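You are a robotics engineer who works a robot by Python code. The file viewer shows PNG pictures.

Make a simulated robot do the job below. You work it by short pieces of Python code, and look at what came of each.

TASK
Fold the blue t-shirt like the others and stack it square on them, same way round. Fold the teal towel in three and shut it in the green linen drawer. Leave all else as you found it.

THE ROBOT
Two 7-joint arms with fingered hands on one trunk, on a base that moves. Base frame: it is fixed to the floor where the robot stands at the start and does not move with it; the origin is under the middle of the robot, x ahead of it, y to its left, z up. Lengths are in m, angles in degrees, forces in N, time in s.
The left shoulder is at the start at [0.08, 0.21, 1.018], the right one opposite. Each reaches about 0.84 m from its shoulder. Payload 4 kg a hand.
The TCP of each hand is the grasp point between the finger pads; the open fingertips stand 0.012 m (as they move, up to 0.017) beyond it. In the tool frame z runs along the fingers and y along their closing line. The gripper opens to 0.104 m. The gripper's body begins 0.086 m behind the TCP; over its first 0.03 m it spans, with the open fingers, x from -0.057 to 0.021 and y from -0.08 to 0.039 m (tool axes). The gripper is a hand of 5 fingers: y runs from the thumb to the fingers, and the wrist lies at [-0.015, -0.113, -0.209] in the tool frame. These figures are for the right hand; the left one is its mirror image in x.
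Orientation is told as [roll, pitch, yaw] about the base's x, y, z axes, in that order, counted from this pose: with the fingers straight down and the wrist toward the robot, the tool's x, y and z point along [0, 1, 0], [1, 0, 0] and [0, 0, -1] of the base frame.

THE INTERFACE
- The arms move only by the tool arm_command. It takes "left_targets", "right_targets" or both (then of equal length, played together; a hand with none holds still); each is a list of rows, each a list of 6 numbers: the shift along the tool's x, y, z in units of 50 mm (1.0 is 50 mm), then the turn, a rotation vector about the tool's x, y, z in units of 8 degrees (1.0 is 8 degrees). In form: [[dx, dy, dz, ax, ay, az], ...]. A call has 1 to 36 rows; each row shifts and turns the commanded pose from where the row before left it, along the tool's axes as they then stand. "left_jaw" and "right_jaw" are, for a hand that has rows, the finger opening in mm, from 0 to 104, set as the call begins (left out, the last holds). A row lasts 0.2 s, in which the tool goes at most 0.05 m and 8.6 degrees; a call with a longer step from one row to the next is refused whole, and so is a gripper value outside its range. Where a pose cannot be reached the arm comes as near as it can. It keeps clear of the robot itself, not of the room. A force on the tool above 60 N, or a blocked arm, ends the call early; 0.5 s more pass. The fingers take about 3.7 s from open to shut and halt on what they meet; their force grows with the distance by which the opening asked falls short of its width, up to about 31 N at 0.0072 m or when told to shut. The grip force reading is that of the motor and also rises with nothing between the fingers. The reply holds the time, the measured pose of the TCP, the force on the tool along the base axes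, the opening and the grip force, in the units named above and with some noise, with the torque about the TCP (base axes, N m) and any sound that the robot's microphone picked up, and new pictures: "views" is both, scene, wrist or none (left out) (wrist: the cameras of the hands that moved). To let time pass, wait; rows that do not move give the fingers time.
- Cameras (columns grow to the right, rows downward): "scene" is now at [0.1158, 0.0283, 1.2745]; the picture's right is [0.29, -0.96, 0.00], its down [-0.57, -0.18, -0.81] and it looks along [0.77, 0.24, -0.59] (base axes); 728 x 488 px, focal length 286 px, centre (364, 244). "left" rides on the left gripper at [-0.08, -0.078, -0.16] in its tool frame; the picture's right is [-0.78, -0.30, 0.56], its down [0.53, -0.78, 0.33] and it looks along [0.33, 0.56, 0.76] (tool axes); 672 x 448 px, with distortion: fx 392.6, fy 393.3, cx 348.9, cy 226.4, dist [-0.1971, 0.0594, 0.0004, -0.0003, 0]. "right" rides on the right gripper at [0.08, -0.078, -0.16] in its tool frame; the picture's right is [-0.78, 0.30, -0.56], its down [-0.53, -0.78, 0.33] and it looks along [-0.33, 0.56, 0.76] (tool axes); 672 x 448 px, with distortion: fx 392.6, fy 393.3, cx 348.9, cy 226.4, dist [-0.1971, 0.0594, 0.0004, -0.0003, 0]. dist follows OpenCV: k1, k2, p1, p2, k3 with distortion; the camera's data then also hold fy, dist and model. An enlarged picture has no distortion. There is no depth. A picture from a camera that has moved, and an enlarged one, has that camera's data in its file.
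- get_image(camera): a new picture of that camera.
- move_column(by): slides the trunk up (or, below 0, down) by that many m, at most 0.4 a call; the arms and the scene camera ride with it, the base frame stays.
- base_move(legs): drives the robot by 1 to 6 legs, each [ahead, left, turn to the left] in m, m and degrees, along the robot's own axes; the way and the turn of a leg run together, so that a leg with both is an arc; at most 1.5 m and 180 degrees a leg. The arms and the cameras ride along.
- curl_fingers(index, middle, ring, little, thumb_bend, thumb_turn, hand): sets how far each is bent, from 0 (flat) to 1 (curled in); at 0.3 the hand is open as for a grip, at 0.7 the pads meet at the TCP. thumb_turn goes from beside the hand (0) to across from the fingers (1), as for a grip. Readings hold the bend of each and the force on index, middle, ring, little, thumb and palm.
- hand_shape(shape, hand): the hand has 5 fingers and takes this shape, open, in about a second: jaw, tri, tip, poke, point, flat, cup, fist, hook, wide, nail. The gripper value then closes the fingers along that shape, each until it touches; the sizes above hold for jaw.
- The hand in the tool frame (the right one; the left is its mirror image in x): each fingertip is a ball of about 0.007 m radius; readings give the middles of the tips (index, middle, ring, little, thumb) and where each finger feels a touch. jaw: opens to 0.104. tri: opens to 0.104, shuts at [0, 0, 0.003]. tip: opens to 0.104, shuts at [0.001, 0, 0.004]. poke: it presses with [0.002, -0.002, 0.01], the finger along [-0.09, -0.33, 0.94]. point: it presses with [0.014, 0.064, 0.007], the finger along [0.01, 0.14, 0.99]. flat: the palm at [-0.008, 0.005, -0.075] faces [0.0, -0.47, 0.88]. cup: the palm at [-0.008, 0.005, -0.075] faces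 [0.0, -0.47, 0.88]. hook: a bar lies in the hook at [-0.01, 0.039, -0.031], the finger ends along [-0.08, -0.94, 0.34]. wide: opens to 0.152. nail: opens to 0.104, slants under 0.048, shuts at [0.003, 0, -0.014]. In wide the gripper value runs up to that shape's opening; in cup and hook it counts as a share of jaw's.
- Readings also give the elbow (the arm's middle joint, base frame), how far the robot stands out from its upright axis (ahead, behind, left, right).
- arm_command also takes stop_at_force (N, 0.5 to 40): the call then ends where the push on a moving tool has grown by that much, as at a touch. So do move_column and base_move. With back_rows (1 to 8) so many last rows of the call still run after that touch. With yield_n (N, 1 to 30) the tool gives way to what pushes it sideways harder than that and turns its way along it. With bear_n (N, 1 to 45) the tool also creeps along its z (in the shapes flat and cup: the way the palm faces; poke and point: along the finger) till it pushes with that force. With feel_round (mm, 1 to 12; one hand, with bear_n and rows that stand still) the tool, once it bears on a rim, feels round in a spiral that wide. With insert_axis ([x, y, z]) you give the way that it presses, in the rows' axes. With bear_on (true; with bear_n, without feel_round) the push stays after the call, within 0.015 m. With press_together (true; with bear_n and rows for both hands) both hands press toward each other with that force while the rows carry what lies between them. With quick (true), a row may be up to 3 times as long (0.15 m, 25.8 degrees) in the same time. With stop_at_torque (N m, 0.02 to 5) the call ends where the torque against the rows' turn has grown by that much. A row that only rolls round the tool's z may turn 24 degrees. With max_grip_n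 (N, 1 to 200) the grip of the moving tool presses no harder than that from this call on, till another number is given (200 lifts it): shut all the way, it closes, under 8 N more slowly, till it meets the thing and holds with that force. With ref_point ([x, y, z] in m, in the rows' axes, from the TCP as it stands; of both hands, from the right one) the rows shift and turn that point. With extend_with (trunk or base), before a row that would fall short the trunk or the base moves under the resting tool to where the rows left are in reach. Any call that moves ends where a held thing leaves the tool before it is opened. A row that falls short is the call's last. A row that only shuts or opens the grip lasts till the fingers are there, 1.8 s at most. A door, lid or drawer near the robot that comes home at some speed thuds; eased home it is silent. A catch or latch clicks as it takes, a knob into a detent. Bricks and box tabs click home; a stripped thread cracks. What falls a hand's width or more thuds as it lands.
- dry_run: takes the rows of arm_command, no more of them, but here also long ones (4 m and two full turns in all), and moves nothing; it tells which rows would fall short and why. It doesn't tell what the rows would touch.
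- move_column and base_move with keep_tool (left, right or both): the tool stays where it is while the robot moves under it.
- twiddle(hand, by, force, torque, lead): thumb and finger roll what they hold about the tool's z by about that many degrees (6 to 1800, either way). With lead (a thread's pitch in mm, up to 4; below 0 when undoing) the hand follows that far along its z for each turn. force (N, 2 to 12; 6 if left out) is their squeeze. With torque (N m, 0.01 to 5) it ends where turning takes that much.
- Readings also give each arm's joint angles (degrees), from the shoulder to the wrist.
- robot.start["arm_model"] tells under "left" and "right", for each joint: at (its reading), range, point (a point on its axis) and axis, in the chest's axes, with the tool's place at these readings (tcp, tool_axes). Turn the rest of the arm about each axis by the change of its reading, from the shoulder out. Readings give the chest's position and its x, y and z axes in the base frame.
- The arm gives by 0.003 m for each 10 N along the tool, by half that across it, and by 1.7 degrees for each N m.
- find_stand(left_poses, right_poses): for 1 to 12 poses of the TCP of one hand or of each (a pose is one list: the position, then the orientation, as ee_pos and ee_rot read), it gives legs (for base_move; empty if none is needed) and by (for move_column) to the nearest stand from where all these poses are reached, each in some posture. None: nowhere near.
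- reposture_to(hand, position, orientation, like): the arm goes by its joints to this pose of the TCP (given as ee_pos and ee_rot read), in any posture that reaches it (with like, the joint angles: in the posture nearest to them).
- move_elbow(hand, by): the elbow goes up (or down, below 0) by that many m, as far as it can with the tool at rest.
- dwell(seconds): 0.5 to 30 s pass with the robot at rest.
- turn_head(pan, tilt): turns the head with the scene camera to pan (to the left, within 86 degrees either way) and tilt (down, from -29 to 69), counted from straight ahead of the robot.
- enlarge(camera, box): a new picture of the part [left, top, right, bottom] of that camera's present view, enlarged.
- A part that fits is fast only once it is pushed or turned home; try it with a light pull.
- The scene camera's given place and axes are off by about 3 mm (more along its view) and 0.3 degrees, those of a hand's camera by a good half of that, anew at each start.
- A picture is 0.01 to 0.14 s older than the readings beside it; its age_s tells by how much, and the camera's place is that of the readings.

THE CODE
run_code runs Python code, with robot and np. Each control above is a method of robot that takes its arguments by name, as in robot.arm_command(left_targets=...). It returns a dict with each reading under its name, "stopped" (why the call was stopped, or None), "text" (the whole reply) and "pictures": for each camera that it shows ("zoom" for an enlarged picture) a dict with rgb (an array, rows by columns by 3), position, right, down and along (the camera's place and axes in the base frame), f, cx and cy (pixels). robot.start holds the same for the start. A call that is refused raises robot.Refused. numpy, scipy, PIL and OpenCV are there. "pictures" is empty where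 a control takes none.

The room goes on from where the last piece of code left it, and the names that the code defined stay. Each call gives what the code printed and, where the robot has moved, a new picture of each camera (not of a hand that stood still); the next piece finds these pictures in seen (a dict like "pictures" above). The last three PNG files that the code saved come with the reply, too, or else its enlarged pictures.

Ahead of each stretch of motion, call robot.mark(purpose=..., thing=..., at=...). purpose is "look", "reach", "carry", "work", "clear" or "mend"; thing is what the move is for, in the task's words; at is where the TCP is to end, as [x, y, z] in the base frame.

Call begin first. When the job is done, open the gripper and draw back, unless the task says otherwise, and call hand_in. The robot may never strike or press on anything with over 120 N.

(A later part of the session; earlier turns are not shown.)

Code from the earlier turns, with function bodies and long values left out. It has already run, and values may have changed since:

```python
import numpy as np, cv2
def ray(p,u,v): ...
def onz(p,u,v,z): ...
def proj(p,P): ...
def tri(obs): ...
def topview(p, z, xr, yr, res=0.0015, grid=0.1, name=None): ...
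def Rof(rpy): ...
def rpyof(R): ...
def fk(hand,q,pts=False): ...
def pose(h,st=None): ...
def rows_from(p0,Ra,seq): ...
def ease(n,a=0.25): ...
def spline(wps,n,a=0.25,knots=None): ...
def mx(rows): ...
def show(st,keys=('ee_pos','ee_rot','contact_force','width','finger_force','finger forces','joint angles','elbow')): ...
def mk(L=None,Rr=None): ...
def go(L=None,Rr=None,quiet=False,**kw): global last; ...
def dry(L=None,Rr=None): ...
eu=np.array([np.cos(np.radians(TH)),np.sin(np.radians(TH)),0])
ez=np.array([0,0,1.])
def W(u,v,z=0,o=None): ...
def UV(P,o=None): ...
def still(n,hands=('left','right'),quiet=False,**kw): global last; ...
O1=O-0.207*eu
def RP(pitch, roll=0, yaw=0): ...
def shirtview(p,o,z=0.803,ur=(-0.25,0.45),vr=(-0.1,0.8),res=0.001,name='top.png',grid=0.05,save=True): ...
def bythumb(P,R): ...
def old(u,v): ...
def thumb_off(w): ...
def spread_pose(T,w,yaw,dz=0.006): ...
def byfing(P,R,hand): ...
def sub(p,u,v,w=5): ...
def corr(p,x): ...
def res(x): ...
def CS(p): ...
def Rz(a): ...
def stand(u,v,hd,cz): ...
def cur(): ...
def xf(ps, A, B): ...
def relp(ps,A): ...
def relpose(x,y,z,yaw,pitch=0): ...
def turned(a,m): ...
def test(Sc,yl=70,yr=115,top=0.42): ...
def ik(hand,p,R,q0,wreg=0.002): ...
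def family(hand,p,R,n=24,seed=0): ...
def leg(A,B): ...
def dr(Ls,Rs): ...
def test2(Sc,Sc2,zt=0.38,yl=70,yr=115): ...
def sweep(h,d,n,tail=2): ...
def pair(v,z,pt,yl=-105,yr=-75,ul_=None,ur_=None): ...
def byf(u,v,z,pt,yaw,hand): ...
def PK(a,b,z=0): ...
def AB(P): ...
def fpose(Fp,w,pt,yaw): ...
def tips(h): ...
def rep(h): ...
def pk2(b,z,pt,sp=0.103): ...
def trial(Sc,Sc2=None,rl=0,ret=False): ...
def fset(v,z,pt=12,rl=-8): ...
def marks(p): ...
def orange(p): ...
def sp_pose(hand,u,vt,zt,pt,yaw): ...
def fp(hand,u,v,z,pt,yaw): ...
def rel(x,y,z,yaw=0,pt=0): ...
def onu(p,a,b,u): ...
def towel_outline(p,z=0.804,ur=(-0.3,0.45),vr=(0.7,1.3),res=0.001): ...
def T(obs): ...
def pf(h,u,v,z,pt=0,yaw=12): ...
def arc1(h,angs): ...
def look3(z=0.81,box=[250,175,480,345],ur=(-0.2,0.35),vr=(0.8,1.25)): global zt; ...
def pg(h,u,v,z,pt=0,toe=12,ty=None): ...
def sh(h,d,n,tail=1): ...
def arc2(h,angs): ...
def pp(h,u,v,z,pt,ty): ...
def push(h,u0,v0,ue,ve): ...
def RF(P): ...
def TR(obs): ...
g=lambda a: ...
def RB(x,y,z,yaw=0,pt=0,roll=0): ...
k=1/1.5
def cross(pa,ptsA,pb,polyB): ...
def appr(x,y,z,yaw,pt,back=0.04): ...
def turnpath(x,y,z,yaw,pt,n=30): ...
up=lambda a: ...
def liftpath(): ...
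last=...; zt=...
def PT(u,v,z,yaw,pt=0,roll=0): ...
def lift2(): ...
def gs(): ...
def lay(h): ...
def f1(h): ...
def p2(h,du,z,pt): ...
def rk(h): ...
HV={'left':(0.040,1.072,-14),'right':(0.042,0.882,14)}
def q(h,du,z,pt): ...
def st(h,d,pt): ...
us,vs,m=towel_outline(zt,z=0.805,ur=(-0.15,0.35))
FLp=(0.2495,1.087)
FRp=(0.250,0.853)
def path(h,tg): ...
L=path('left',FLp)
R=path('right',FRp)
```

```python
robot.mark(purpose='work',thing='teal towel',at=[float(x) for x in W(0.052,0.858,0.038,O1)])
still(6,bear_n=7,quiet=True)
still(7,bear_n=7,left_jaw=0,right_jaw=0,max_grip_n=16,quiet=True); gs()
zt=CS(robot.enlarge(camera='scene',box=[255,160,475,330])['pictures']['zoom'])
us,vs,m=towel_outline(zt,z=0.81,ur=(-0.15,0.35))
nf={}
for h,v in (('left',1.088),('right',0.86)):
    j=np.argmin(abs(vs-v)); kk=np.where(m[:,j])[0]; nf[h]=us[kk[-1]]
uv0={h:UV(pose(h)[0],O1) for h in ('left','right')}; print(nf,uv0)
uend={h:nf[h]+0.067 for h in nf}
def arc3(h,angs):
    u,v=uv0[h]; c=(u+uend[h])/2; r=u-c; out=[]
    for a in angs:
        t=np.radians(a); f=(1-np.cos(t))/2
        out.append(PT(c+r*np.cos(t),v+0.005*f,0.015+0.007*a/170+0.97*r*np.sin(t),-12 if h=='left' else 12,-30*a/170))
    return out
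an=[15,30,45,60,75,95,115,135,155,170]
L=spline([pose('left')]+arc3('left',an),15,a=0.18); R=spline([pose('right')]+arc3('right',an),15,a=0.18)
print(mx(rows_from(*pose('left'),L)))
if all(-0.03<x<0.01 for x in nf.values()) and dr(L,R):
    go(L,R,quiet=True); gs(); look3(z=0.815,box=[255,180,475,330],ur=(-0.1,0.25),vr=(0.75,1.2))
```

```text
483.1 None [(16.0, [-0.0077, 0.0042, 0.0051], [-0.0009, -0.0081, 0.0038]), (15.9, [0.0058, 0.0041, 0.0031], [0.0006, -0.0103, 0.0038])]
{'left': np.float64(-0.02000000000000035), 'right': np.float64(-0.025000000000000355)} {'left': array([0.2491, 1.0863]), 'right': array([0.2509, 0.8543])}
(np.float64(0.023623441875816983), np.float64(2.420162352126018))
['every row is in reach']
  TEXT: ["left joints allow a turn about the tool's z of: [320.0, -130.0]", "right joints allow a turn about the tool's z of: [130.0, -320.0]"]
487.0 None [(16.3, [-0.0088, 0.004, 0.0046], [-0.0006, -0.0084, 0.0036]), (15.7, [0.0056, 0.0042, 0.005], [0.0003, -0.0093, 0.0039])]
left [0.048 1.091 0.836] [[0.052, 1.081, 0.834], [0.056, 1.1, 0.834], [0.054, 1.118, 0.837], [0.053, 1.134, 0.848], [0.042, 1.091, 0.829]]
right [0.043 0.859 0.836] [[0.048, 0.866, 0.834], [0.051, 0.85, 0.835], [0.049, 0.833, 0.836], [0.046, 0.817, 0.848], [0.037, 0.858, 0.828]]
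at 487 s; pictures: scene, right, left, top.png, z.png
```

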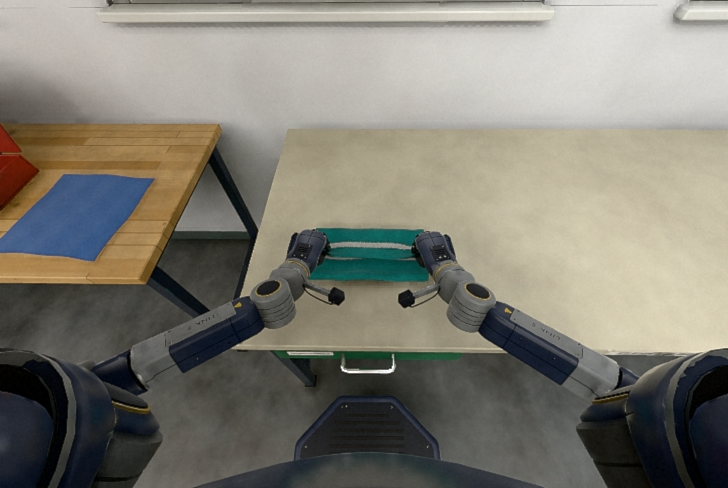

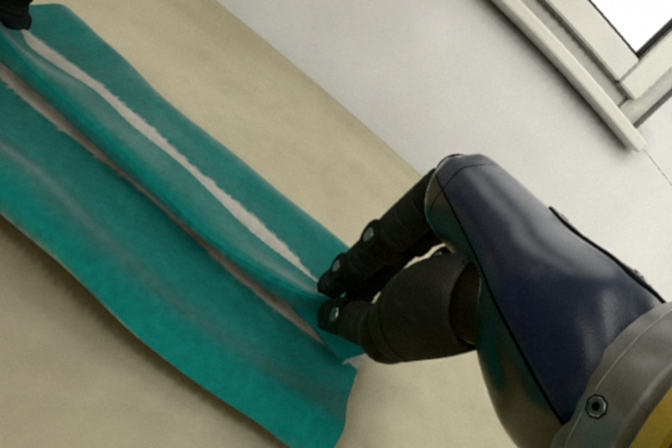

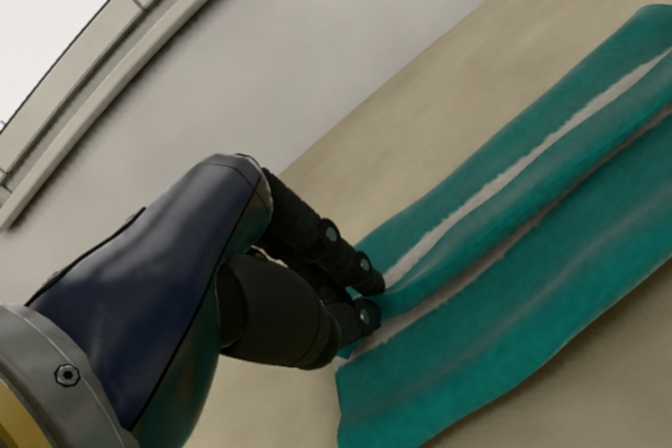

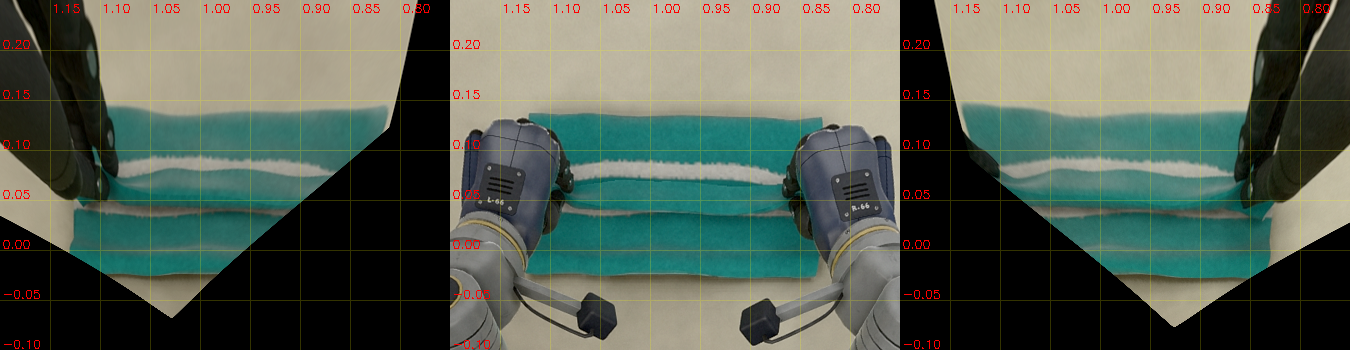

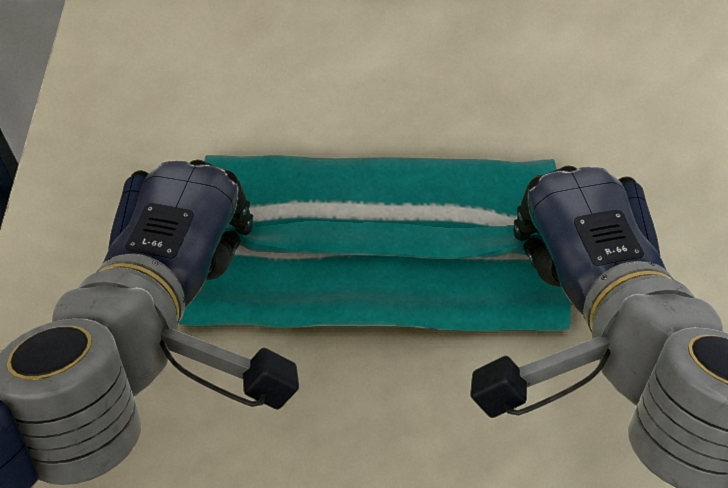

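```python
uv1={h:UV(pose(h)[0],O1) for h in ('left','right')}
go(spline([pose('left'),p2('left',-0.012,0.038,-24)],3),spline([pose('right'),p2('right',-0.012,0.038,-24)],3),quiet=True)
def rk(h): return [pose(h),p2(h,0.003,0.041,-10),p2(h,0.006,0.034,0),p2(h,-0.003,0.0279,6),p2(h,-0.04,0.0274,6),p2(h,-0.073,0.028,6),p2(h,-0.097,0.04,4)]
kn=[0,2.2,4,5.6,7.8,9.8,11.6]
L=spline(rk('left'),17,a=0.15,knots=kn); R=spline(rk('right'),17,a=0.15,knots=kn)
print(mx(rows_from(*pose('left'),L)))
if dr(L,R):
    robot.mark(purpose='work',thing='teal towel',at=[float(x) for x in R[-1][0]])
    go(L,R,left_jaw=34,right_jaw=34,quiet=True); look3(z=0.816,box=[255,190,475,350],ur=(-0.18,0.2),vr=(0.75,1.2))
```

```text
TEXT: ["left joints allow a turn about the tool's z of: [330.0, -110.0]", "right joints allow a turn about the tool's z of: [120.0, -320.0]"]
(np.float64(0.014768794601822045), np.float64(4.943862090637371))
['every row is in reach']
  TEXT: ["left joints allow a turn about the tool's z of: [40.0, -50.0]", "right joints allow a turn about the tool's z of: [50.0, -40.0]"]
left [-0.048  1.091  0.84 ] [[-0.025, 1.081, 0.835], [-0.023, 1.097, 0.835], [-0.019, 1.114, 0.838], [-0.013, 1.128, 0.851], [-0.073, 1.096, 0.84]]
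right [-0.054  0.86   0.84 ] [[-0.031, 0.87, 0.835], [-0.028, 0.853, 0.835], [-0.024, 0.838, 0.839], [-0.017, 0.823, 0.852], [-0.078, 0.855, 0.839]]
at 493 s; pictures: scene, right, left, top.png, z.png
```

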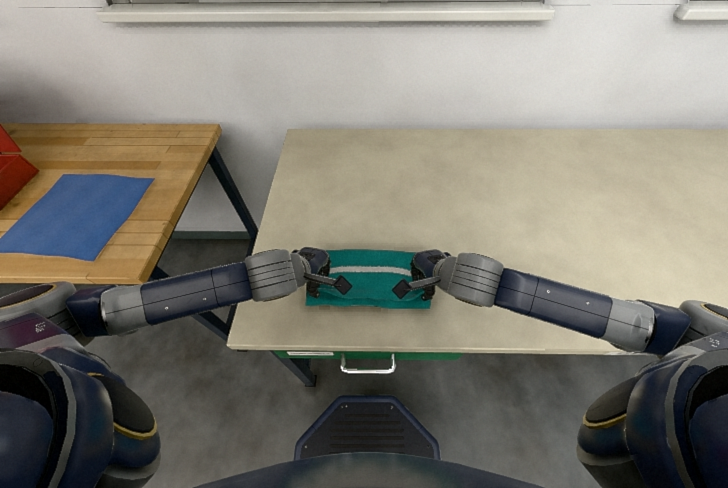

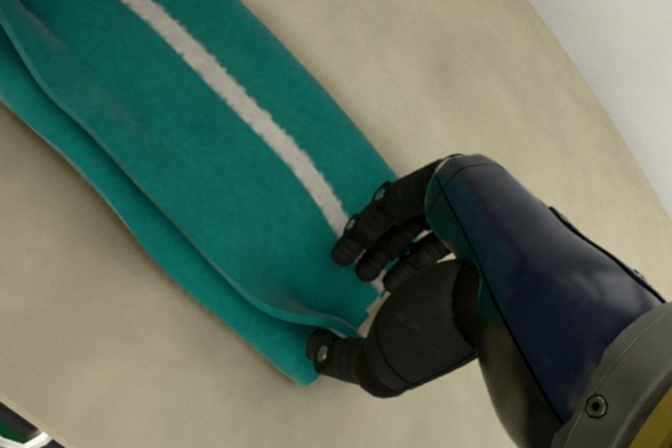

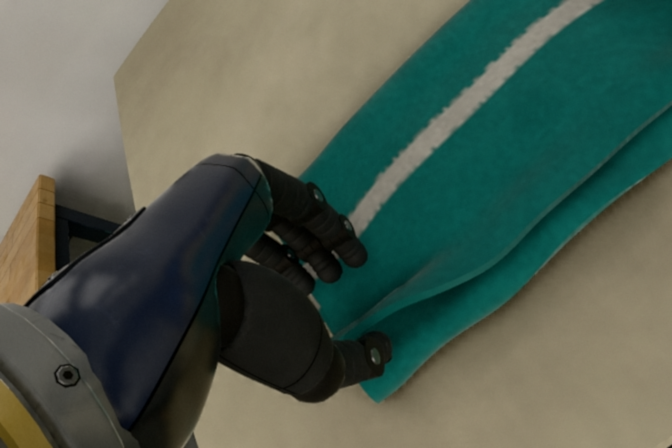

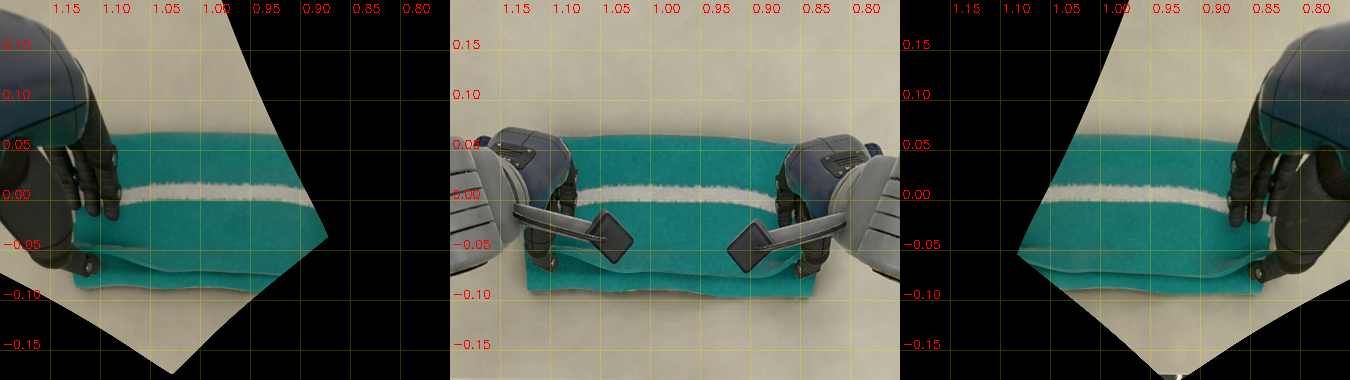

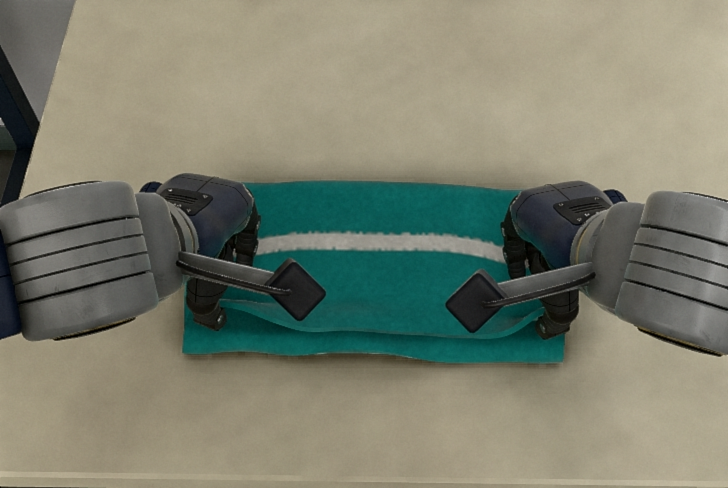

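```python
uv1={h:UV(pose(h)[0],O1) for h in ('left','right')}
def fin(h):
    s=1 if h=='left' else -1
    return [pose(h),p2(h,-0.03,0.0375,6),p2(h,-0.055,0.0375,6),PT(uv1[h][0]-0.066,uv1[h][1]+s*0.01,0.065,-s*12,0),PT(uv1[h][0]-0.05,uv1[h][1]+s*0.07,0.125,-s*12,-8)]
kn=[0,3,5.5,8,12]
L=spline(fin('left'),12,a=0.2,knots=kn); R=spline(fin('right'),12,a=0.2,knots=kn)
if dr(L,R):
    robot.mark(purpose='clear',thing='teal towel',at=[float(x) for x in R[-1][0]])
    go(L,R,quiet=True); look3(z=0.816,box=[255,210,475,360],ur=(-0.18,0.2),vr=(0.75,1.2))
```

```text
['every row is in reach']
  TEXT: ["left joints allow a turn about the tool's z of: [30.0, -40.0]", "right joints allow a turn about the tool's z of: [40.0, -30.0]"]
left [-0.098  1.161  0.925] [[-0.075, 1.15, 0.925], [-0.072, 1.166, 0.925], [-0.068, 1.183, 0.928], [-0.065, 1.198, 0.941], [-0.122, 1.165, 0.919]]
right [-0.104  0.789  0.925] [[-0.081, 0.8, 0.924], [-0.078, 0.783, 0.925], [-0.074, 0.768, 0.929], [-0.07, 0.752, 0.942], [-0.128, 0.785, 0.919]]
at 496 s; pictures: scene, right, left, top.png, z.png
```

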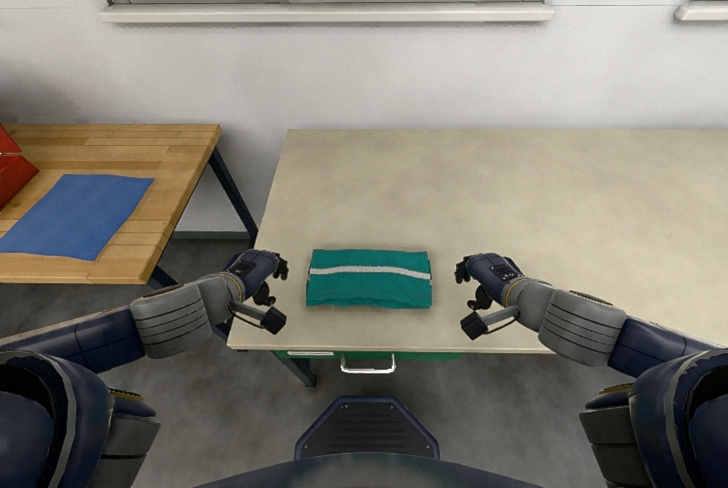

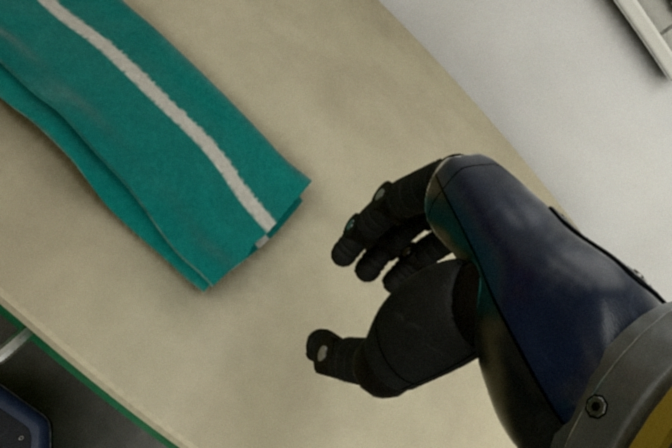

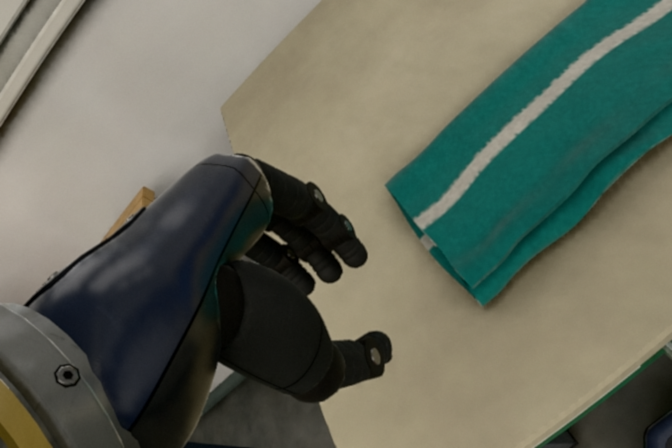

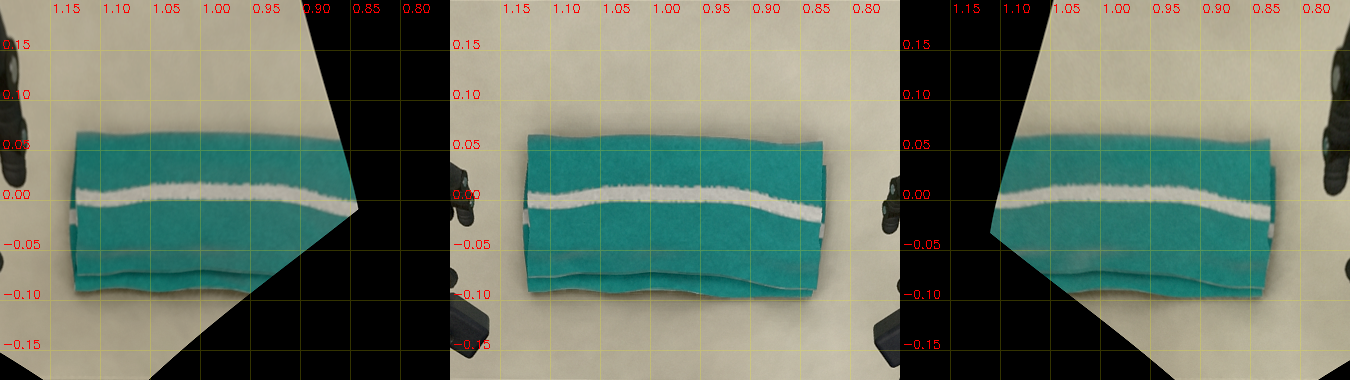

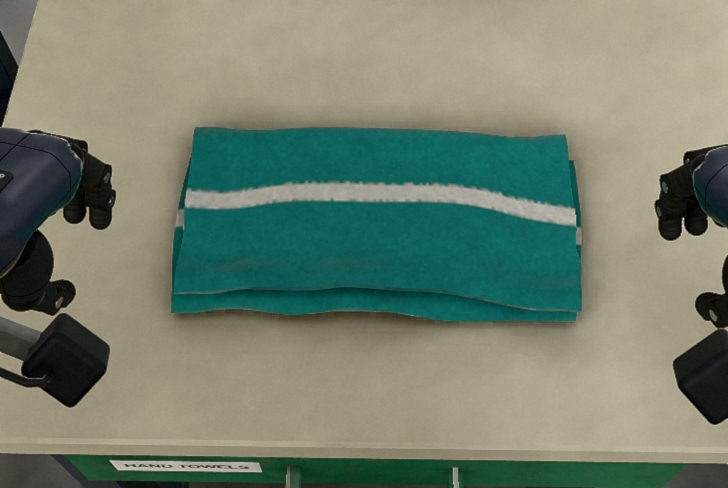

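```python
C=cur()
def tryat(A,L,R):
    return dr(None if L is None else [xf(w,A,C) for w in L],None if R is None else [xf(w,A,C) for w in R])
for ub,vb,cz in [(-0.90,1.06,1.10),(-0.90,0.975,1.10)]:
    A=stand(ub,vb,0,cz); p0=xf(pose('right'),C,A)
    R=spline([p0,PT(-0.35,0.96,-0.04,6,-40),PT(-0.24,0.99,-0.07,0,-52),PT(-0.201,0.99,-0.089,0,-52)],12)+spline([PT(-0.201,0.99,-0.089,0,-52),PT(-0.49,0.99,-0.089,0,-52)],12)
    print(ub,vb,cz); tryat(A,None,R)
for ub in (-0.68,-0.70):
    A=stand(ub,0.975,0,1.10); out={}
    for h,s in (('left',1),('right',-1)):
        v=0.975+s*0.108; y=-s*12; p0=xf(pose(h),C,A)
        out[h]=spline([p0,PT(0.04,v,0.08,y,8),PT(0.048,v,0.018,y,12)],8)+spline([PT(0.048,v,0.018,y,12),PT(-0.03,v,0.17,y,0),PT(-0.36,v,0.17,y,-5),PT(-0.37,v,0.02,y,-5),PT(-0.26,v,-0.10,y,-12)],24)
    print(ub); tryat(A,out['left'],out['right'])
```

```text
-0.9 1.06 1.1
['every row is in reach']
-0.9 0.975 1.1
['every row is in reach']
-0.68
["left hand would fall short: row 23, 24, 25, 26, 27, 28, 29, 30, 31, 32 (row 23: the arm would meet the robot's body; short by 0.011 m and 0.0 degrees; another posture of the arm reaches the last pose; with extend_with the robot looks for a place from which the rows are in reach)", "right hand would fall short: row 23, 24, 25, 26, 27, 28, 29, 30, 31, 32 (row 23: the arm would meet the robot's body; short by 0.013 m and 0.0 degrees; another posture of the arm reaches the last pose; with extend_with the robot looks for a place from which the rows are in reach)"]
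-0.7
['left hand would fall short: row 8, 9, 24, 25, 26, 27, 28 (row 8: joint 4 at its end (1 is at the shoulder); short by 0.034 m and 2.0 degrees; another posture of the arm reaches the last pose; with extend_with the robot looks for a place from which the rows are in reach)', 'right hand would fall short: row 8, 9, 24, 25, 26, 27, 28 (row 8: joint 4 at its end (1 is at the shoulder); short by 0.034 m and 2.0 degrees; another posture of the arm reaches the last pose; with extend_with the robot looks for a place from which the rows are in reach)']
at 496 s; pictures: scene
```

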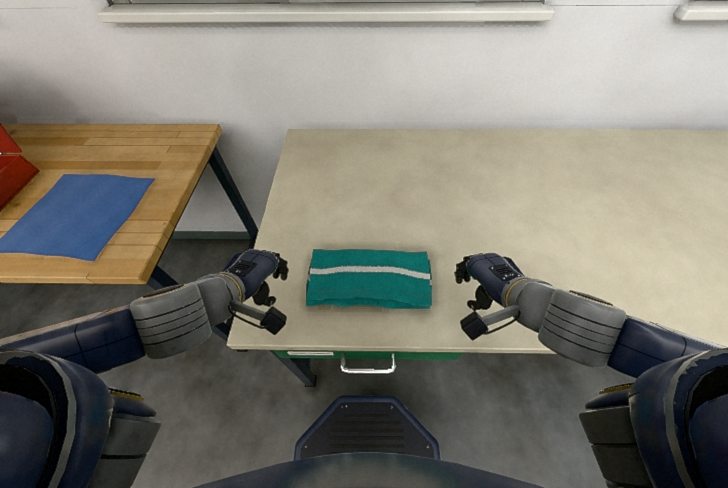

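```python
robot.mark(purpose='reach',thing='green linen drawer',at=[float(x) for x in W(-0.201,0.99,-0.089,O1)])
last=robot.base_move(legs=[leg(cur(),stand(-0.895,0.975,0,1.1))])
last=robot.move_column(by=-0.10); show(last,keys=('ee_pos',)); print(UV(np.r_[cur()[:2],0],O1))
zd=CS(robot.enlarge(camera='scene',box=[275,150,455,270])['pictures']['zoom']); up(zd['rgb']).save('s.png')
```

```text
t 499.9 stopped None base [-0.2556, 0.7351, 3.8] chest [-0.2524, 0.7336, 1.1014]
  left {'ee_pos': [0.0841, 0.9339, 0.8256]}
  right {'ee_pos': [0.1017, 0.5637, 0.8246]}
[-0.8916  0.9766]
at 500 s; pictures: scene, right, left, s.png
```

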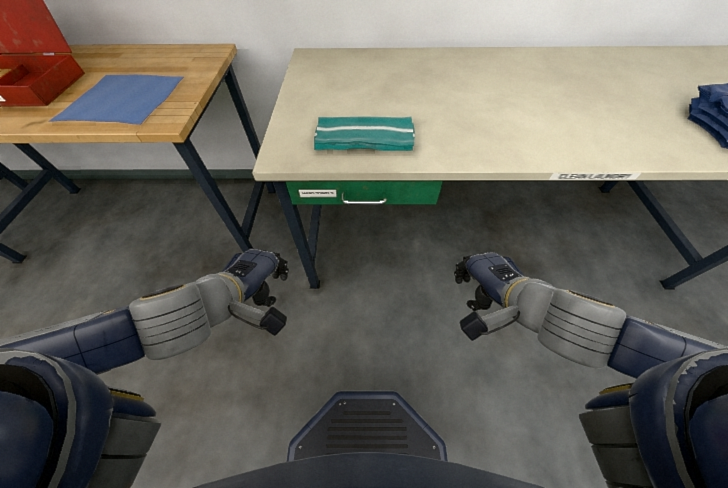

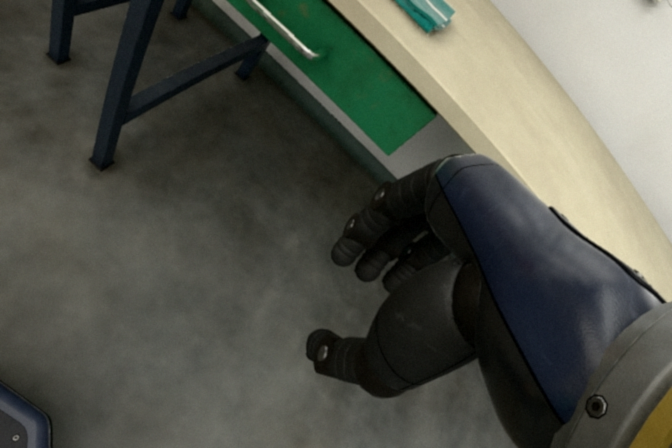

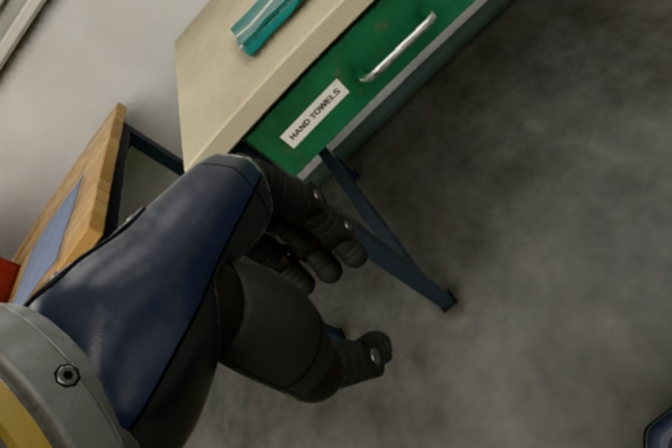

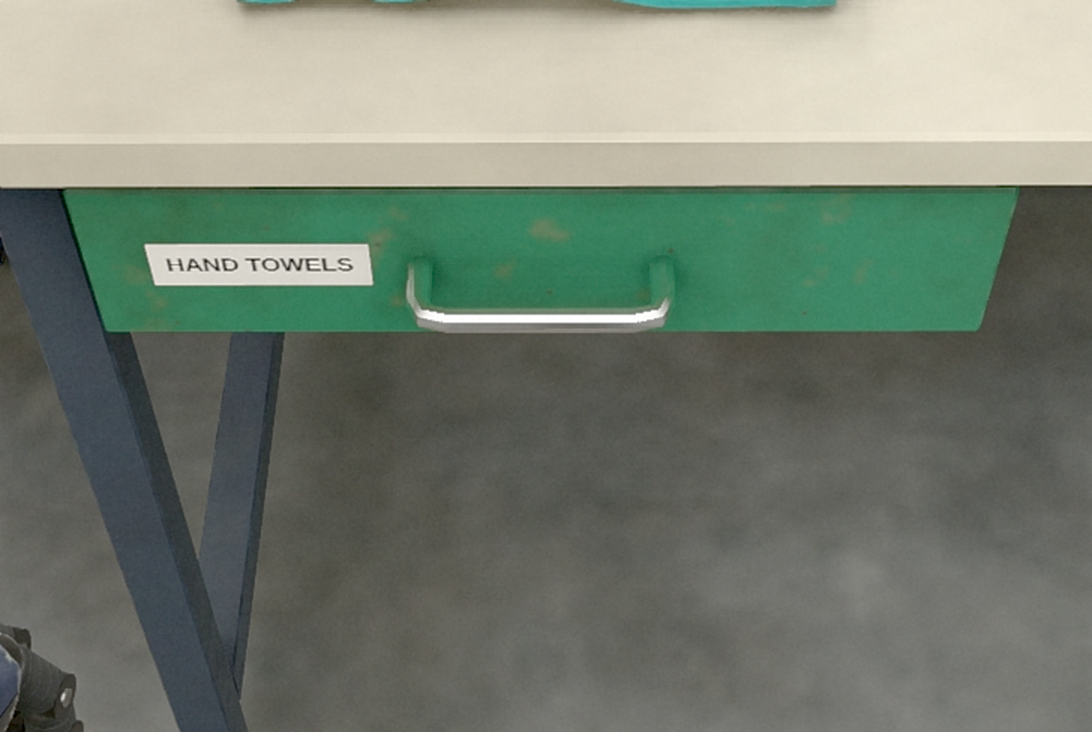

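```python
sl,sr=seen['left'],seen['right']
hR,r1=T([(zd,655*k,319*k),(sl,432,19),(sr,311,55)]); hL,r2=T([(zd,428*k,319*k),(sl,370,78)]); print(hR,r1,hL,r2)
print('BR',T([(zd,977*k,331*k),(sl,474,0),(sr,389,154)]),T([(zd,977*k,331*k),(sr,389,154)]),'BL',T([(zd,106*k,332*k),(sl,295,176)]))
print('table edge',UV(onz(zd,50*k,143*k,0.797),O1),UV(onz(zd,1050*k,141*k,0.797),O1))
```

```text
[-0.205  0.924  0.711] [0.0022, 0.0017, 0.0016] [-0.204  1.034  0.71 ] [0.0016, 0.0016]
BR (array([-0.055,  0.742,  0.578]), [0.0374, 0.0373, 0.0167]) (array([-0.183,  0.756,  0.675]), [0.0005, 0.0005]) BL (array([-0.172,  1.204,  0.667]), [0.0005, 0.0005])
table edge [-0.1754  1.2006] [-0.1797  0.7457]
at 500 s; pictures: none, as the robot has not moved
```

```python
PTH=-52; zdir=RP(PTH)[:,2]
HP=PT(-0.2015,0.992,-0.0915,0,PTH)
R=spline([pose('right'),PT(-0.38,0.93,-0.02,5,-36),(HP[0]-zdir*0.045,HP[1]),HP],16,knots=[0,6,11.5,15.5])
print(mx(rows_from(*pose('right'),R)))
if dr(None,R):
    robot.mark(purpose='reach',thing='green linen drawer',at=[float(x) for x in HP[0]])
    go(None,R,right_jaw=32)
    print([np.r_[UV(t,O1),t[2]].round(3).tolist() for t in tips('right')])
    zr=robot.enlarge(camera='right',box=[200,180,480,420])['pictures']['zoom']; up(zr['rgb']).save('z.png')
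```

```text
(np.float64(0.04628150153370826), np.float64(5.9014189004642))
['every row is in reach']
t 503.9 stopped None base [-0.2556, 0.7351, 3.8] chest [-0.2513, 0.7349, 1.1017]
  left {'ee_pos': [0.0844, 0.9348, 0.8246], 'ee_rot': [0.0, -8.0, -8.7], 'contact_force': [-0.9, 0.1, -0.4], 'width': 0.0338, 'finger_force': 0.1, 'finger forces': [0.0, 0.0, 0.0, 0.1, 0.0, 0.1], 'joint angles': [80.6, 76.8, -119.9, 141.7, 16.8, -60.1, 67.9], 'elbow': [-0.177, 1.243, 1.043]}
  right {'ee_pos': [0.4323, 0.8004, 0.7083], 'ee_rot': [-0.1, -51.9, 4.4], 'contact_force': [1.4, 1.1, -0.9], 'width': 0.0323, 'finger_force': 0.0, 'finger forces': [0.0, 0.0, 0.1, 0.0, 0.1, 0.0], 'joint angles': [-5.1, 45.9, -84.1, 37.6, -56.6, -55.3, 127.2], 'elbow': [0.055, 0.544, 0.891]}
  TEXT: ["right joints allow a turn about the tool's z of: [50.0, -80.0]"]
[[-0.184, 0.999, 0.724], [-0.184, 0.982, 0.724], [-0.186, 0.965, 0.728], [-0.194, 0.95, 0.738], [-0.213, 0.993, 0.688]]
at 504 s; pictures: scene, right, z.png
```

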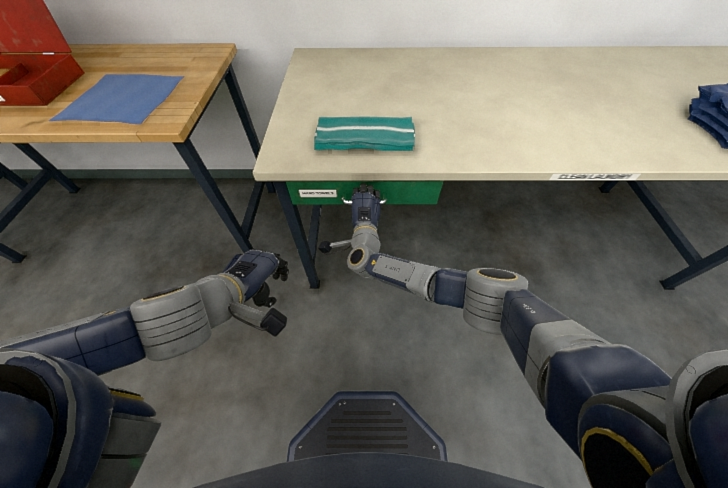

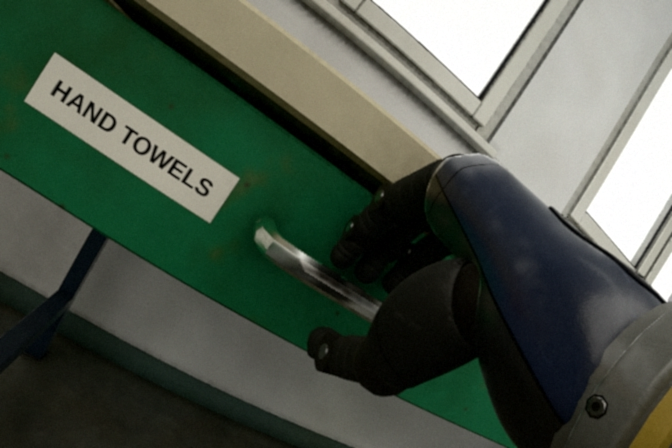

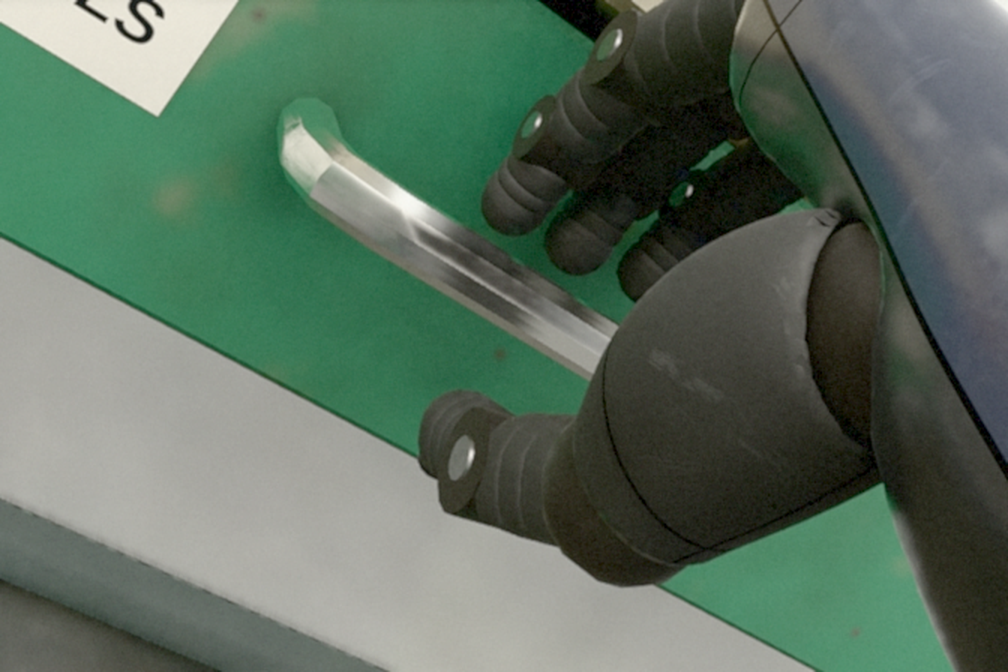

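```python
robot.mark(purpose='work',thing='green linen drawer',at=[float(x) for x in HP[0]-eu*0.28])
still(5,hands=('right',),right_jaw=0,max_grip_n=26,quiet=True)
def rs(): print(last['time'],last['stopped'],np.r_[UV(pose('right')[0],O1),pose('right')[0][2]].round(4),last['right_contact_force'],last['right_width'],last['right_finger_force'],last['right_finger forces'])
rs()
def line(h,d,n,a=0.25):
    p,R=pose(h); return spline([(p,R),(p+d,R)],n,a=a)
go(None,line('right',-eu*0.025,5),stop_at_force=22,quiet=True); rs()
if last['stopped'] is None and last['right_width']>0.003:
    go(None,line('right',-eu*0.15,10),yield_n=10,quiet=True); rs()
zd=CS(robot.enlarge(camera='scene',box=[255,150,475,297])['pictures']['zoom']); up(zd['rgb']).save('s.png')
```

```text
506.3 None [-0.1993  0.9909  0.705 ] [7.5, 0.0, -1.3] 0.0008 26.2 [13.0, 2.9, 3.0, 7.9, 24.5, 0.0]
  TEXT: ["right joints allow a turn about the tool's z of: [80.0, -240.0]"]
507.8 None [-0.2244  0.9911  0.705 ] [8.1, 1.3, -0.4] 0.0 26.2 [12.7, 2.0, 4.5, 6.7, 24.8, 0.0]
at 508 s; pictures: scene, right, s.png
```

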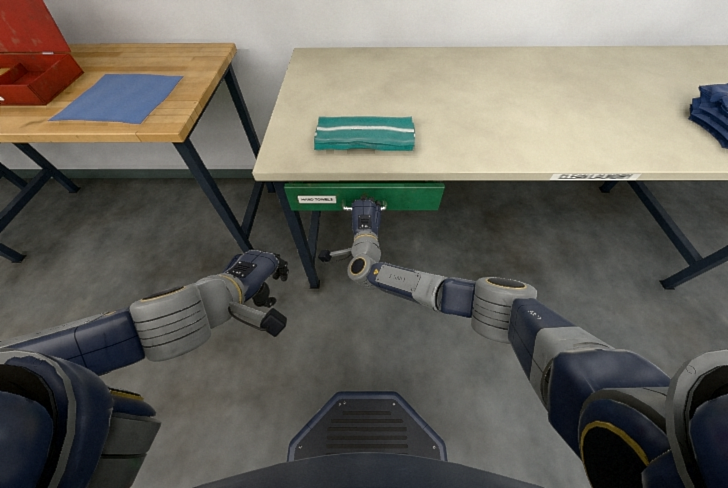

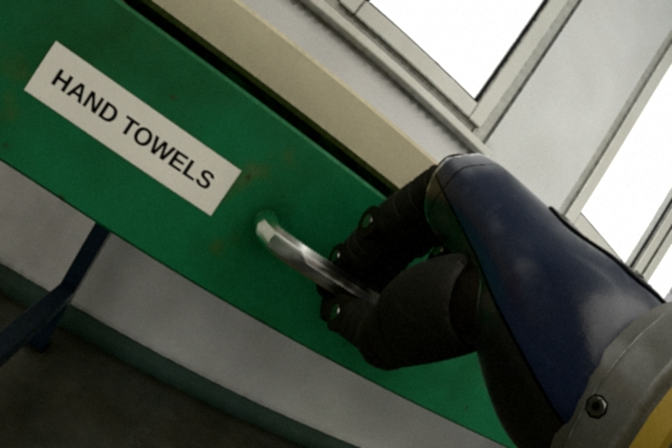

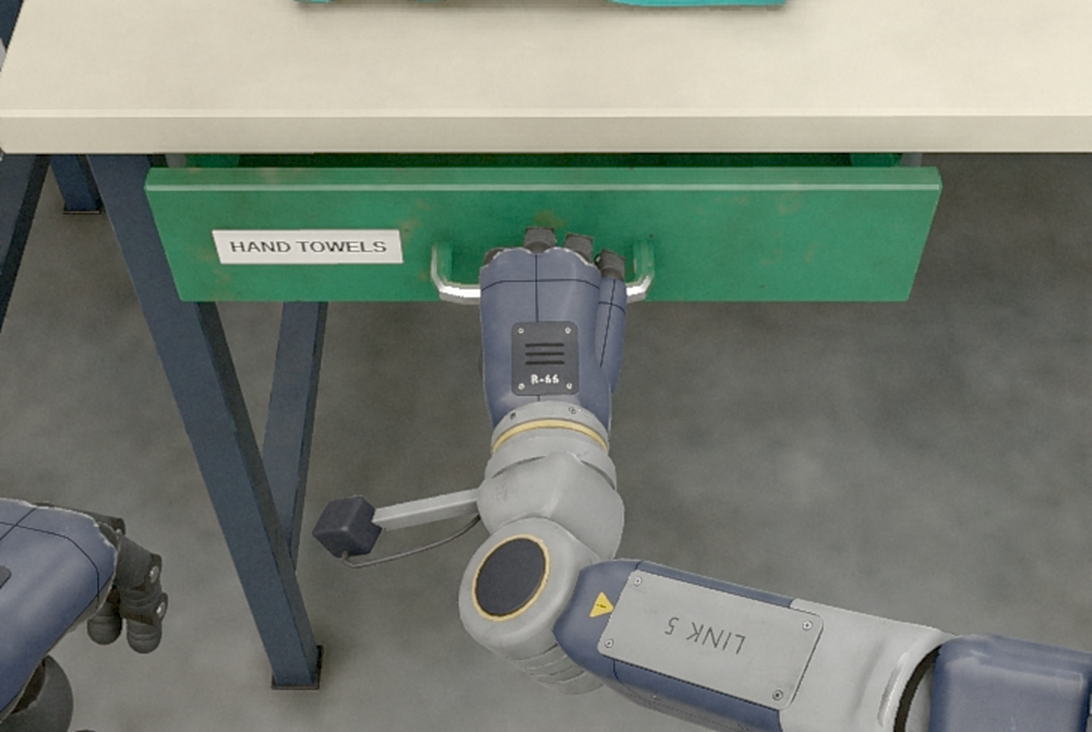

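```python
go(None,line('right',-eu*0.16,10),yield_n=10,quiet=True); rs()
zd=CS(robot.enlarge(camera='scene',box=[255,150,475,297])['pictures']['zoom']); up(zd['rgb']).save('s.png')
```

```text
TEXT: ["right joints allow a turn about the tool's z of: [100.0, -130.0]"]
510.2 None [-0.3846  0.9923  0.7048] [6.0, 2.2, -1.8] 0.0004 26.6 [13.4, 3.3, 3.8, 4.9, 25.0, 0.1]
at 510 s; pictures: scene, right, s.png
```

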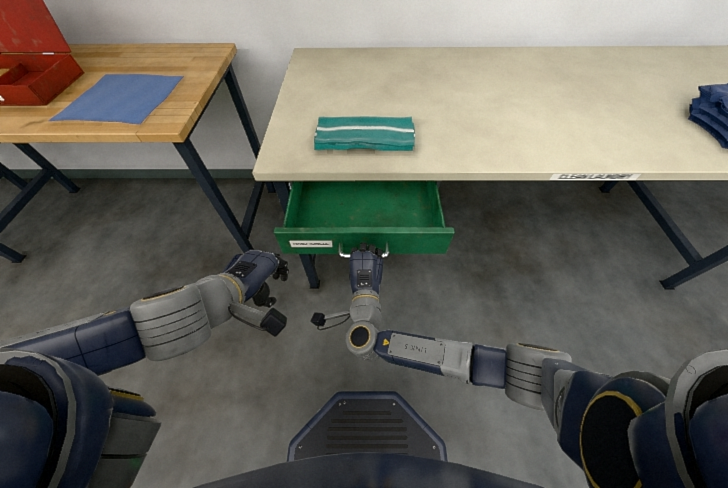

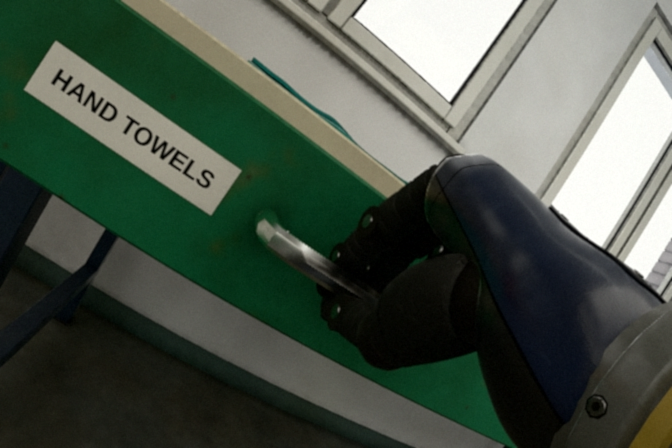

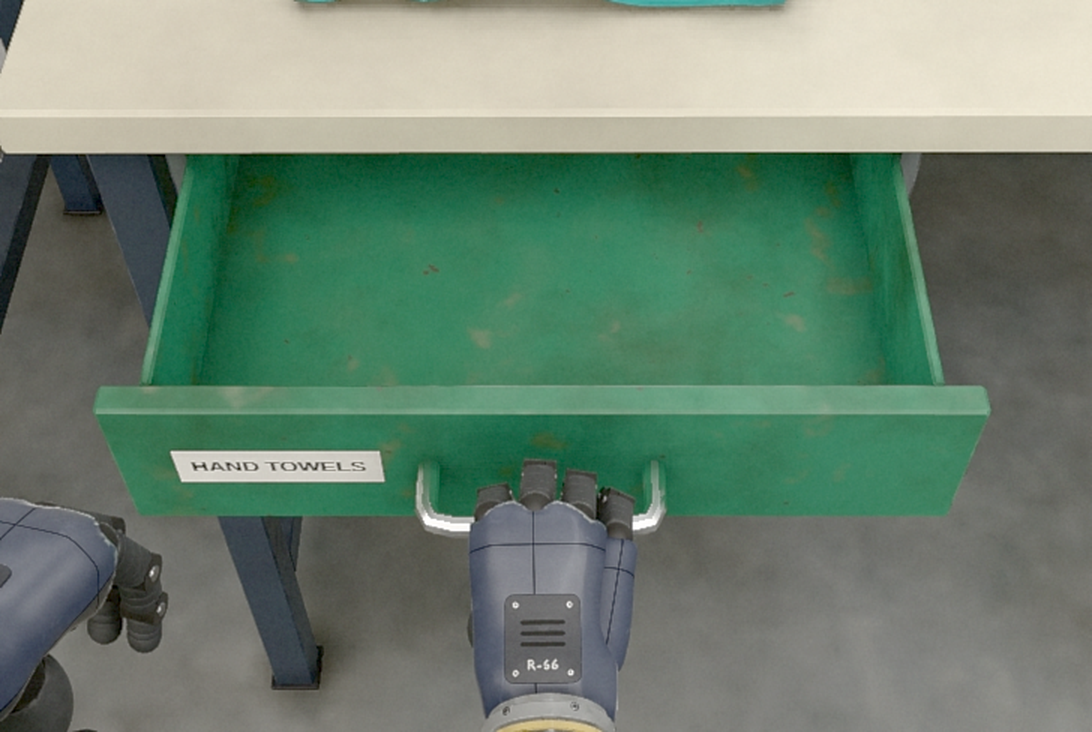

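```python
R=line('right',-eu*0.095,16,a=0.1)
if dr(None,R):
    go(None,R,stop_at_force=14,quiet=True); rs()
zd=CS(robot.enlarge(camera='scene',box=[245,165,485,325])['pictures']['zoom']); up(zd['rgb']).save('s.png')
```

```text
['every row is in reach']
  TEXT: ["right joints allow a turn about the tool's z of: [60.0, -330.0]"]
514.6 None [-0.48    0.993   0.7048] [8.2, 3.9, -4.2] 0.0004 26.0 [13.6, 3.3, 3.7, 4.8, 25.2, 0.0]
at 515 s; pictures: scene, right, s.png
```

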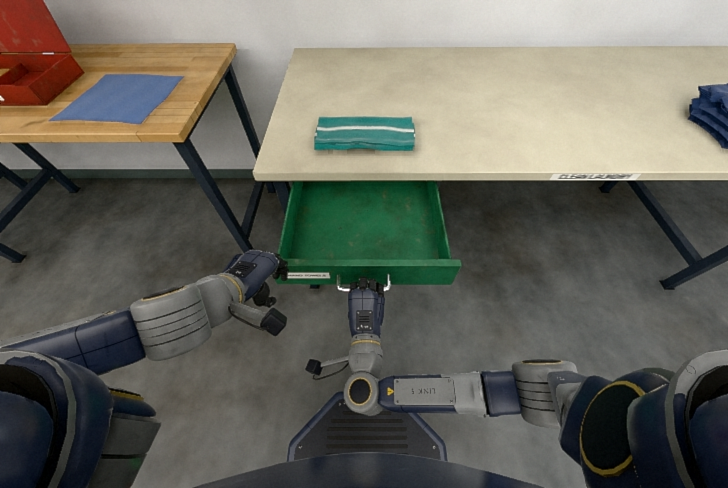

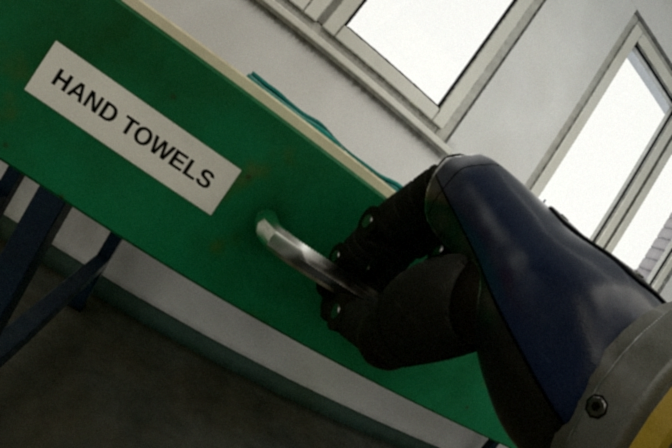

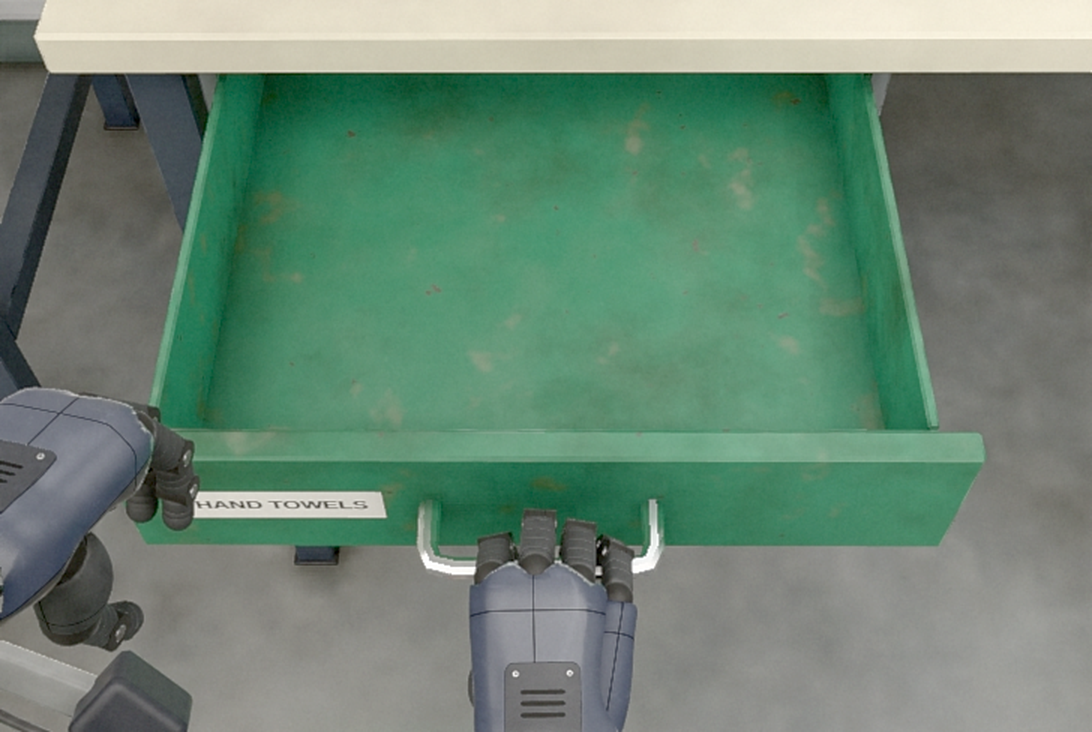

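```python
print('front top',onu(zd,300*k,462*k,-0.449),onu(zd,985*k,460*k,-0.449))
zt_=onu(zd,600*k,462*k,-0.449)[2]
print('front inner',UV(onz(zd,600*k,433*k,zt_),O1))
for zw in (0.755,0.76):
    a=[UV(onz(zd,x*k,y*k,zw),O1).round(3) for x,y in ((162,425),(227,78),(928,425),(863,78))]; print('wall top',zw,a)
for zf in (0.66,0.67,0.68):
    a=[UV(onz(zd,x*k,y*k,zf),O1).round(3) for x,y in ((206,420),(262,80),(884,420),(826,80))]; print('floor',zf,a)
print('wall front end',onu(zd,929*k,427*k,-0.431),onu(zd,885*k,429*k,-0.39))
def PK(h,u,z,pt,toe=10): s=1 if h=='left' else -1; return PT(u,0.976+s*0.108,z,-s*toe,pt)
p,R0=pose('right'); u,v=UV(p,O1)
R=spline([(p,R0),PT(u-0.012,v,-0.088,0,-51),PT(u-0.024,v-0.003,-0.06,1,-46),PT(u-0.02,v-0.02,0.01,4,-34),PT(-0.40,0.91,0.10,8,-14),PK('right',-0.205,0.10,6)],18,knots=[0,2,3.8,6.3,10.5,16])
L=spline([pose('left'),PT(-0.49,1.14,0.09,-11,-5),PK('left',-0.205,0.10,6)],18,knots=[0,8,16])
print(mx(rows_from(*pose('right'),R)),mx(rows_from(*pose('left'),L)))
dr(L,R)
```

```text
front top [-0.449  1.103  0.757] [-0.449  0.752  0.754]
front inner [-0.4317  0.9488]
wall top 0.755 [array([-0.425,  1.178]), array([-0.164,  1.179]), array([-0.428,  0.778]), array([-0.169,  0.774])]
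wall top 0.76 [array([-0.428,  1.176]), array([-0.17 ,  1.177]), array([-0.431,  0.779]), array([-0.174,  0.776])]
floor 0.66 [array([-0.362,  1.185]), array([-0.064,  1.186]), array([-0.365,  0.771]), array([-0.069,  0.768])]
floor 0.67 [array([-0.368,  1.182]), array([-0.075,  1.183]), array([-0.372,  0.774]), array([-0.079,  0.772])]
floor 0.68 [array([-0.375,  1.179]), array([-0.086,  1.18 ]), array([-0.378,  0.777]), array([-0.09 ,  0.775])]
wall front end [-0.431  0.778  0.758] [-0.39  0.78  0.69]
(np.float64(0.04692801599434756), np.float64(45.142946169820426)) (np.float64(0.048294265452954), np.float64(1.5584087318763509))
['right hand would fall short: row 17, 18 (row 17: joint 4 at its end (1 is at the shoulder); short by 0.004 m and 0.0 degrees; the last pose is in reach with the trunk moved by -0.05 m; with extend_with the robot looks for a place from which the rows are in reach)']
at 515 s; pictures: scene
```

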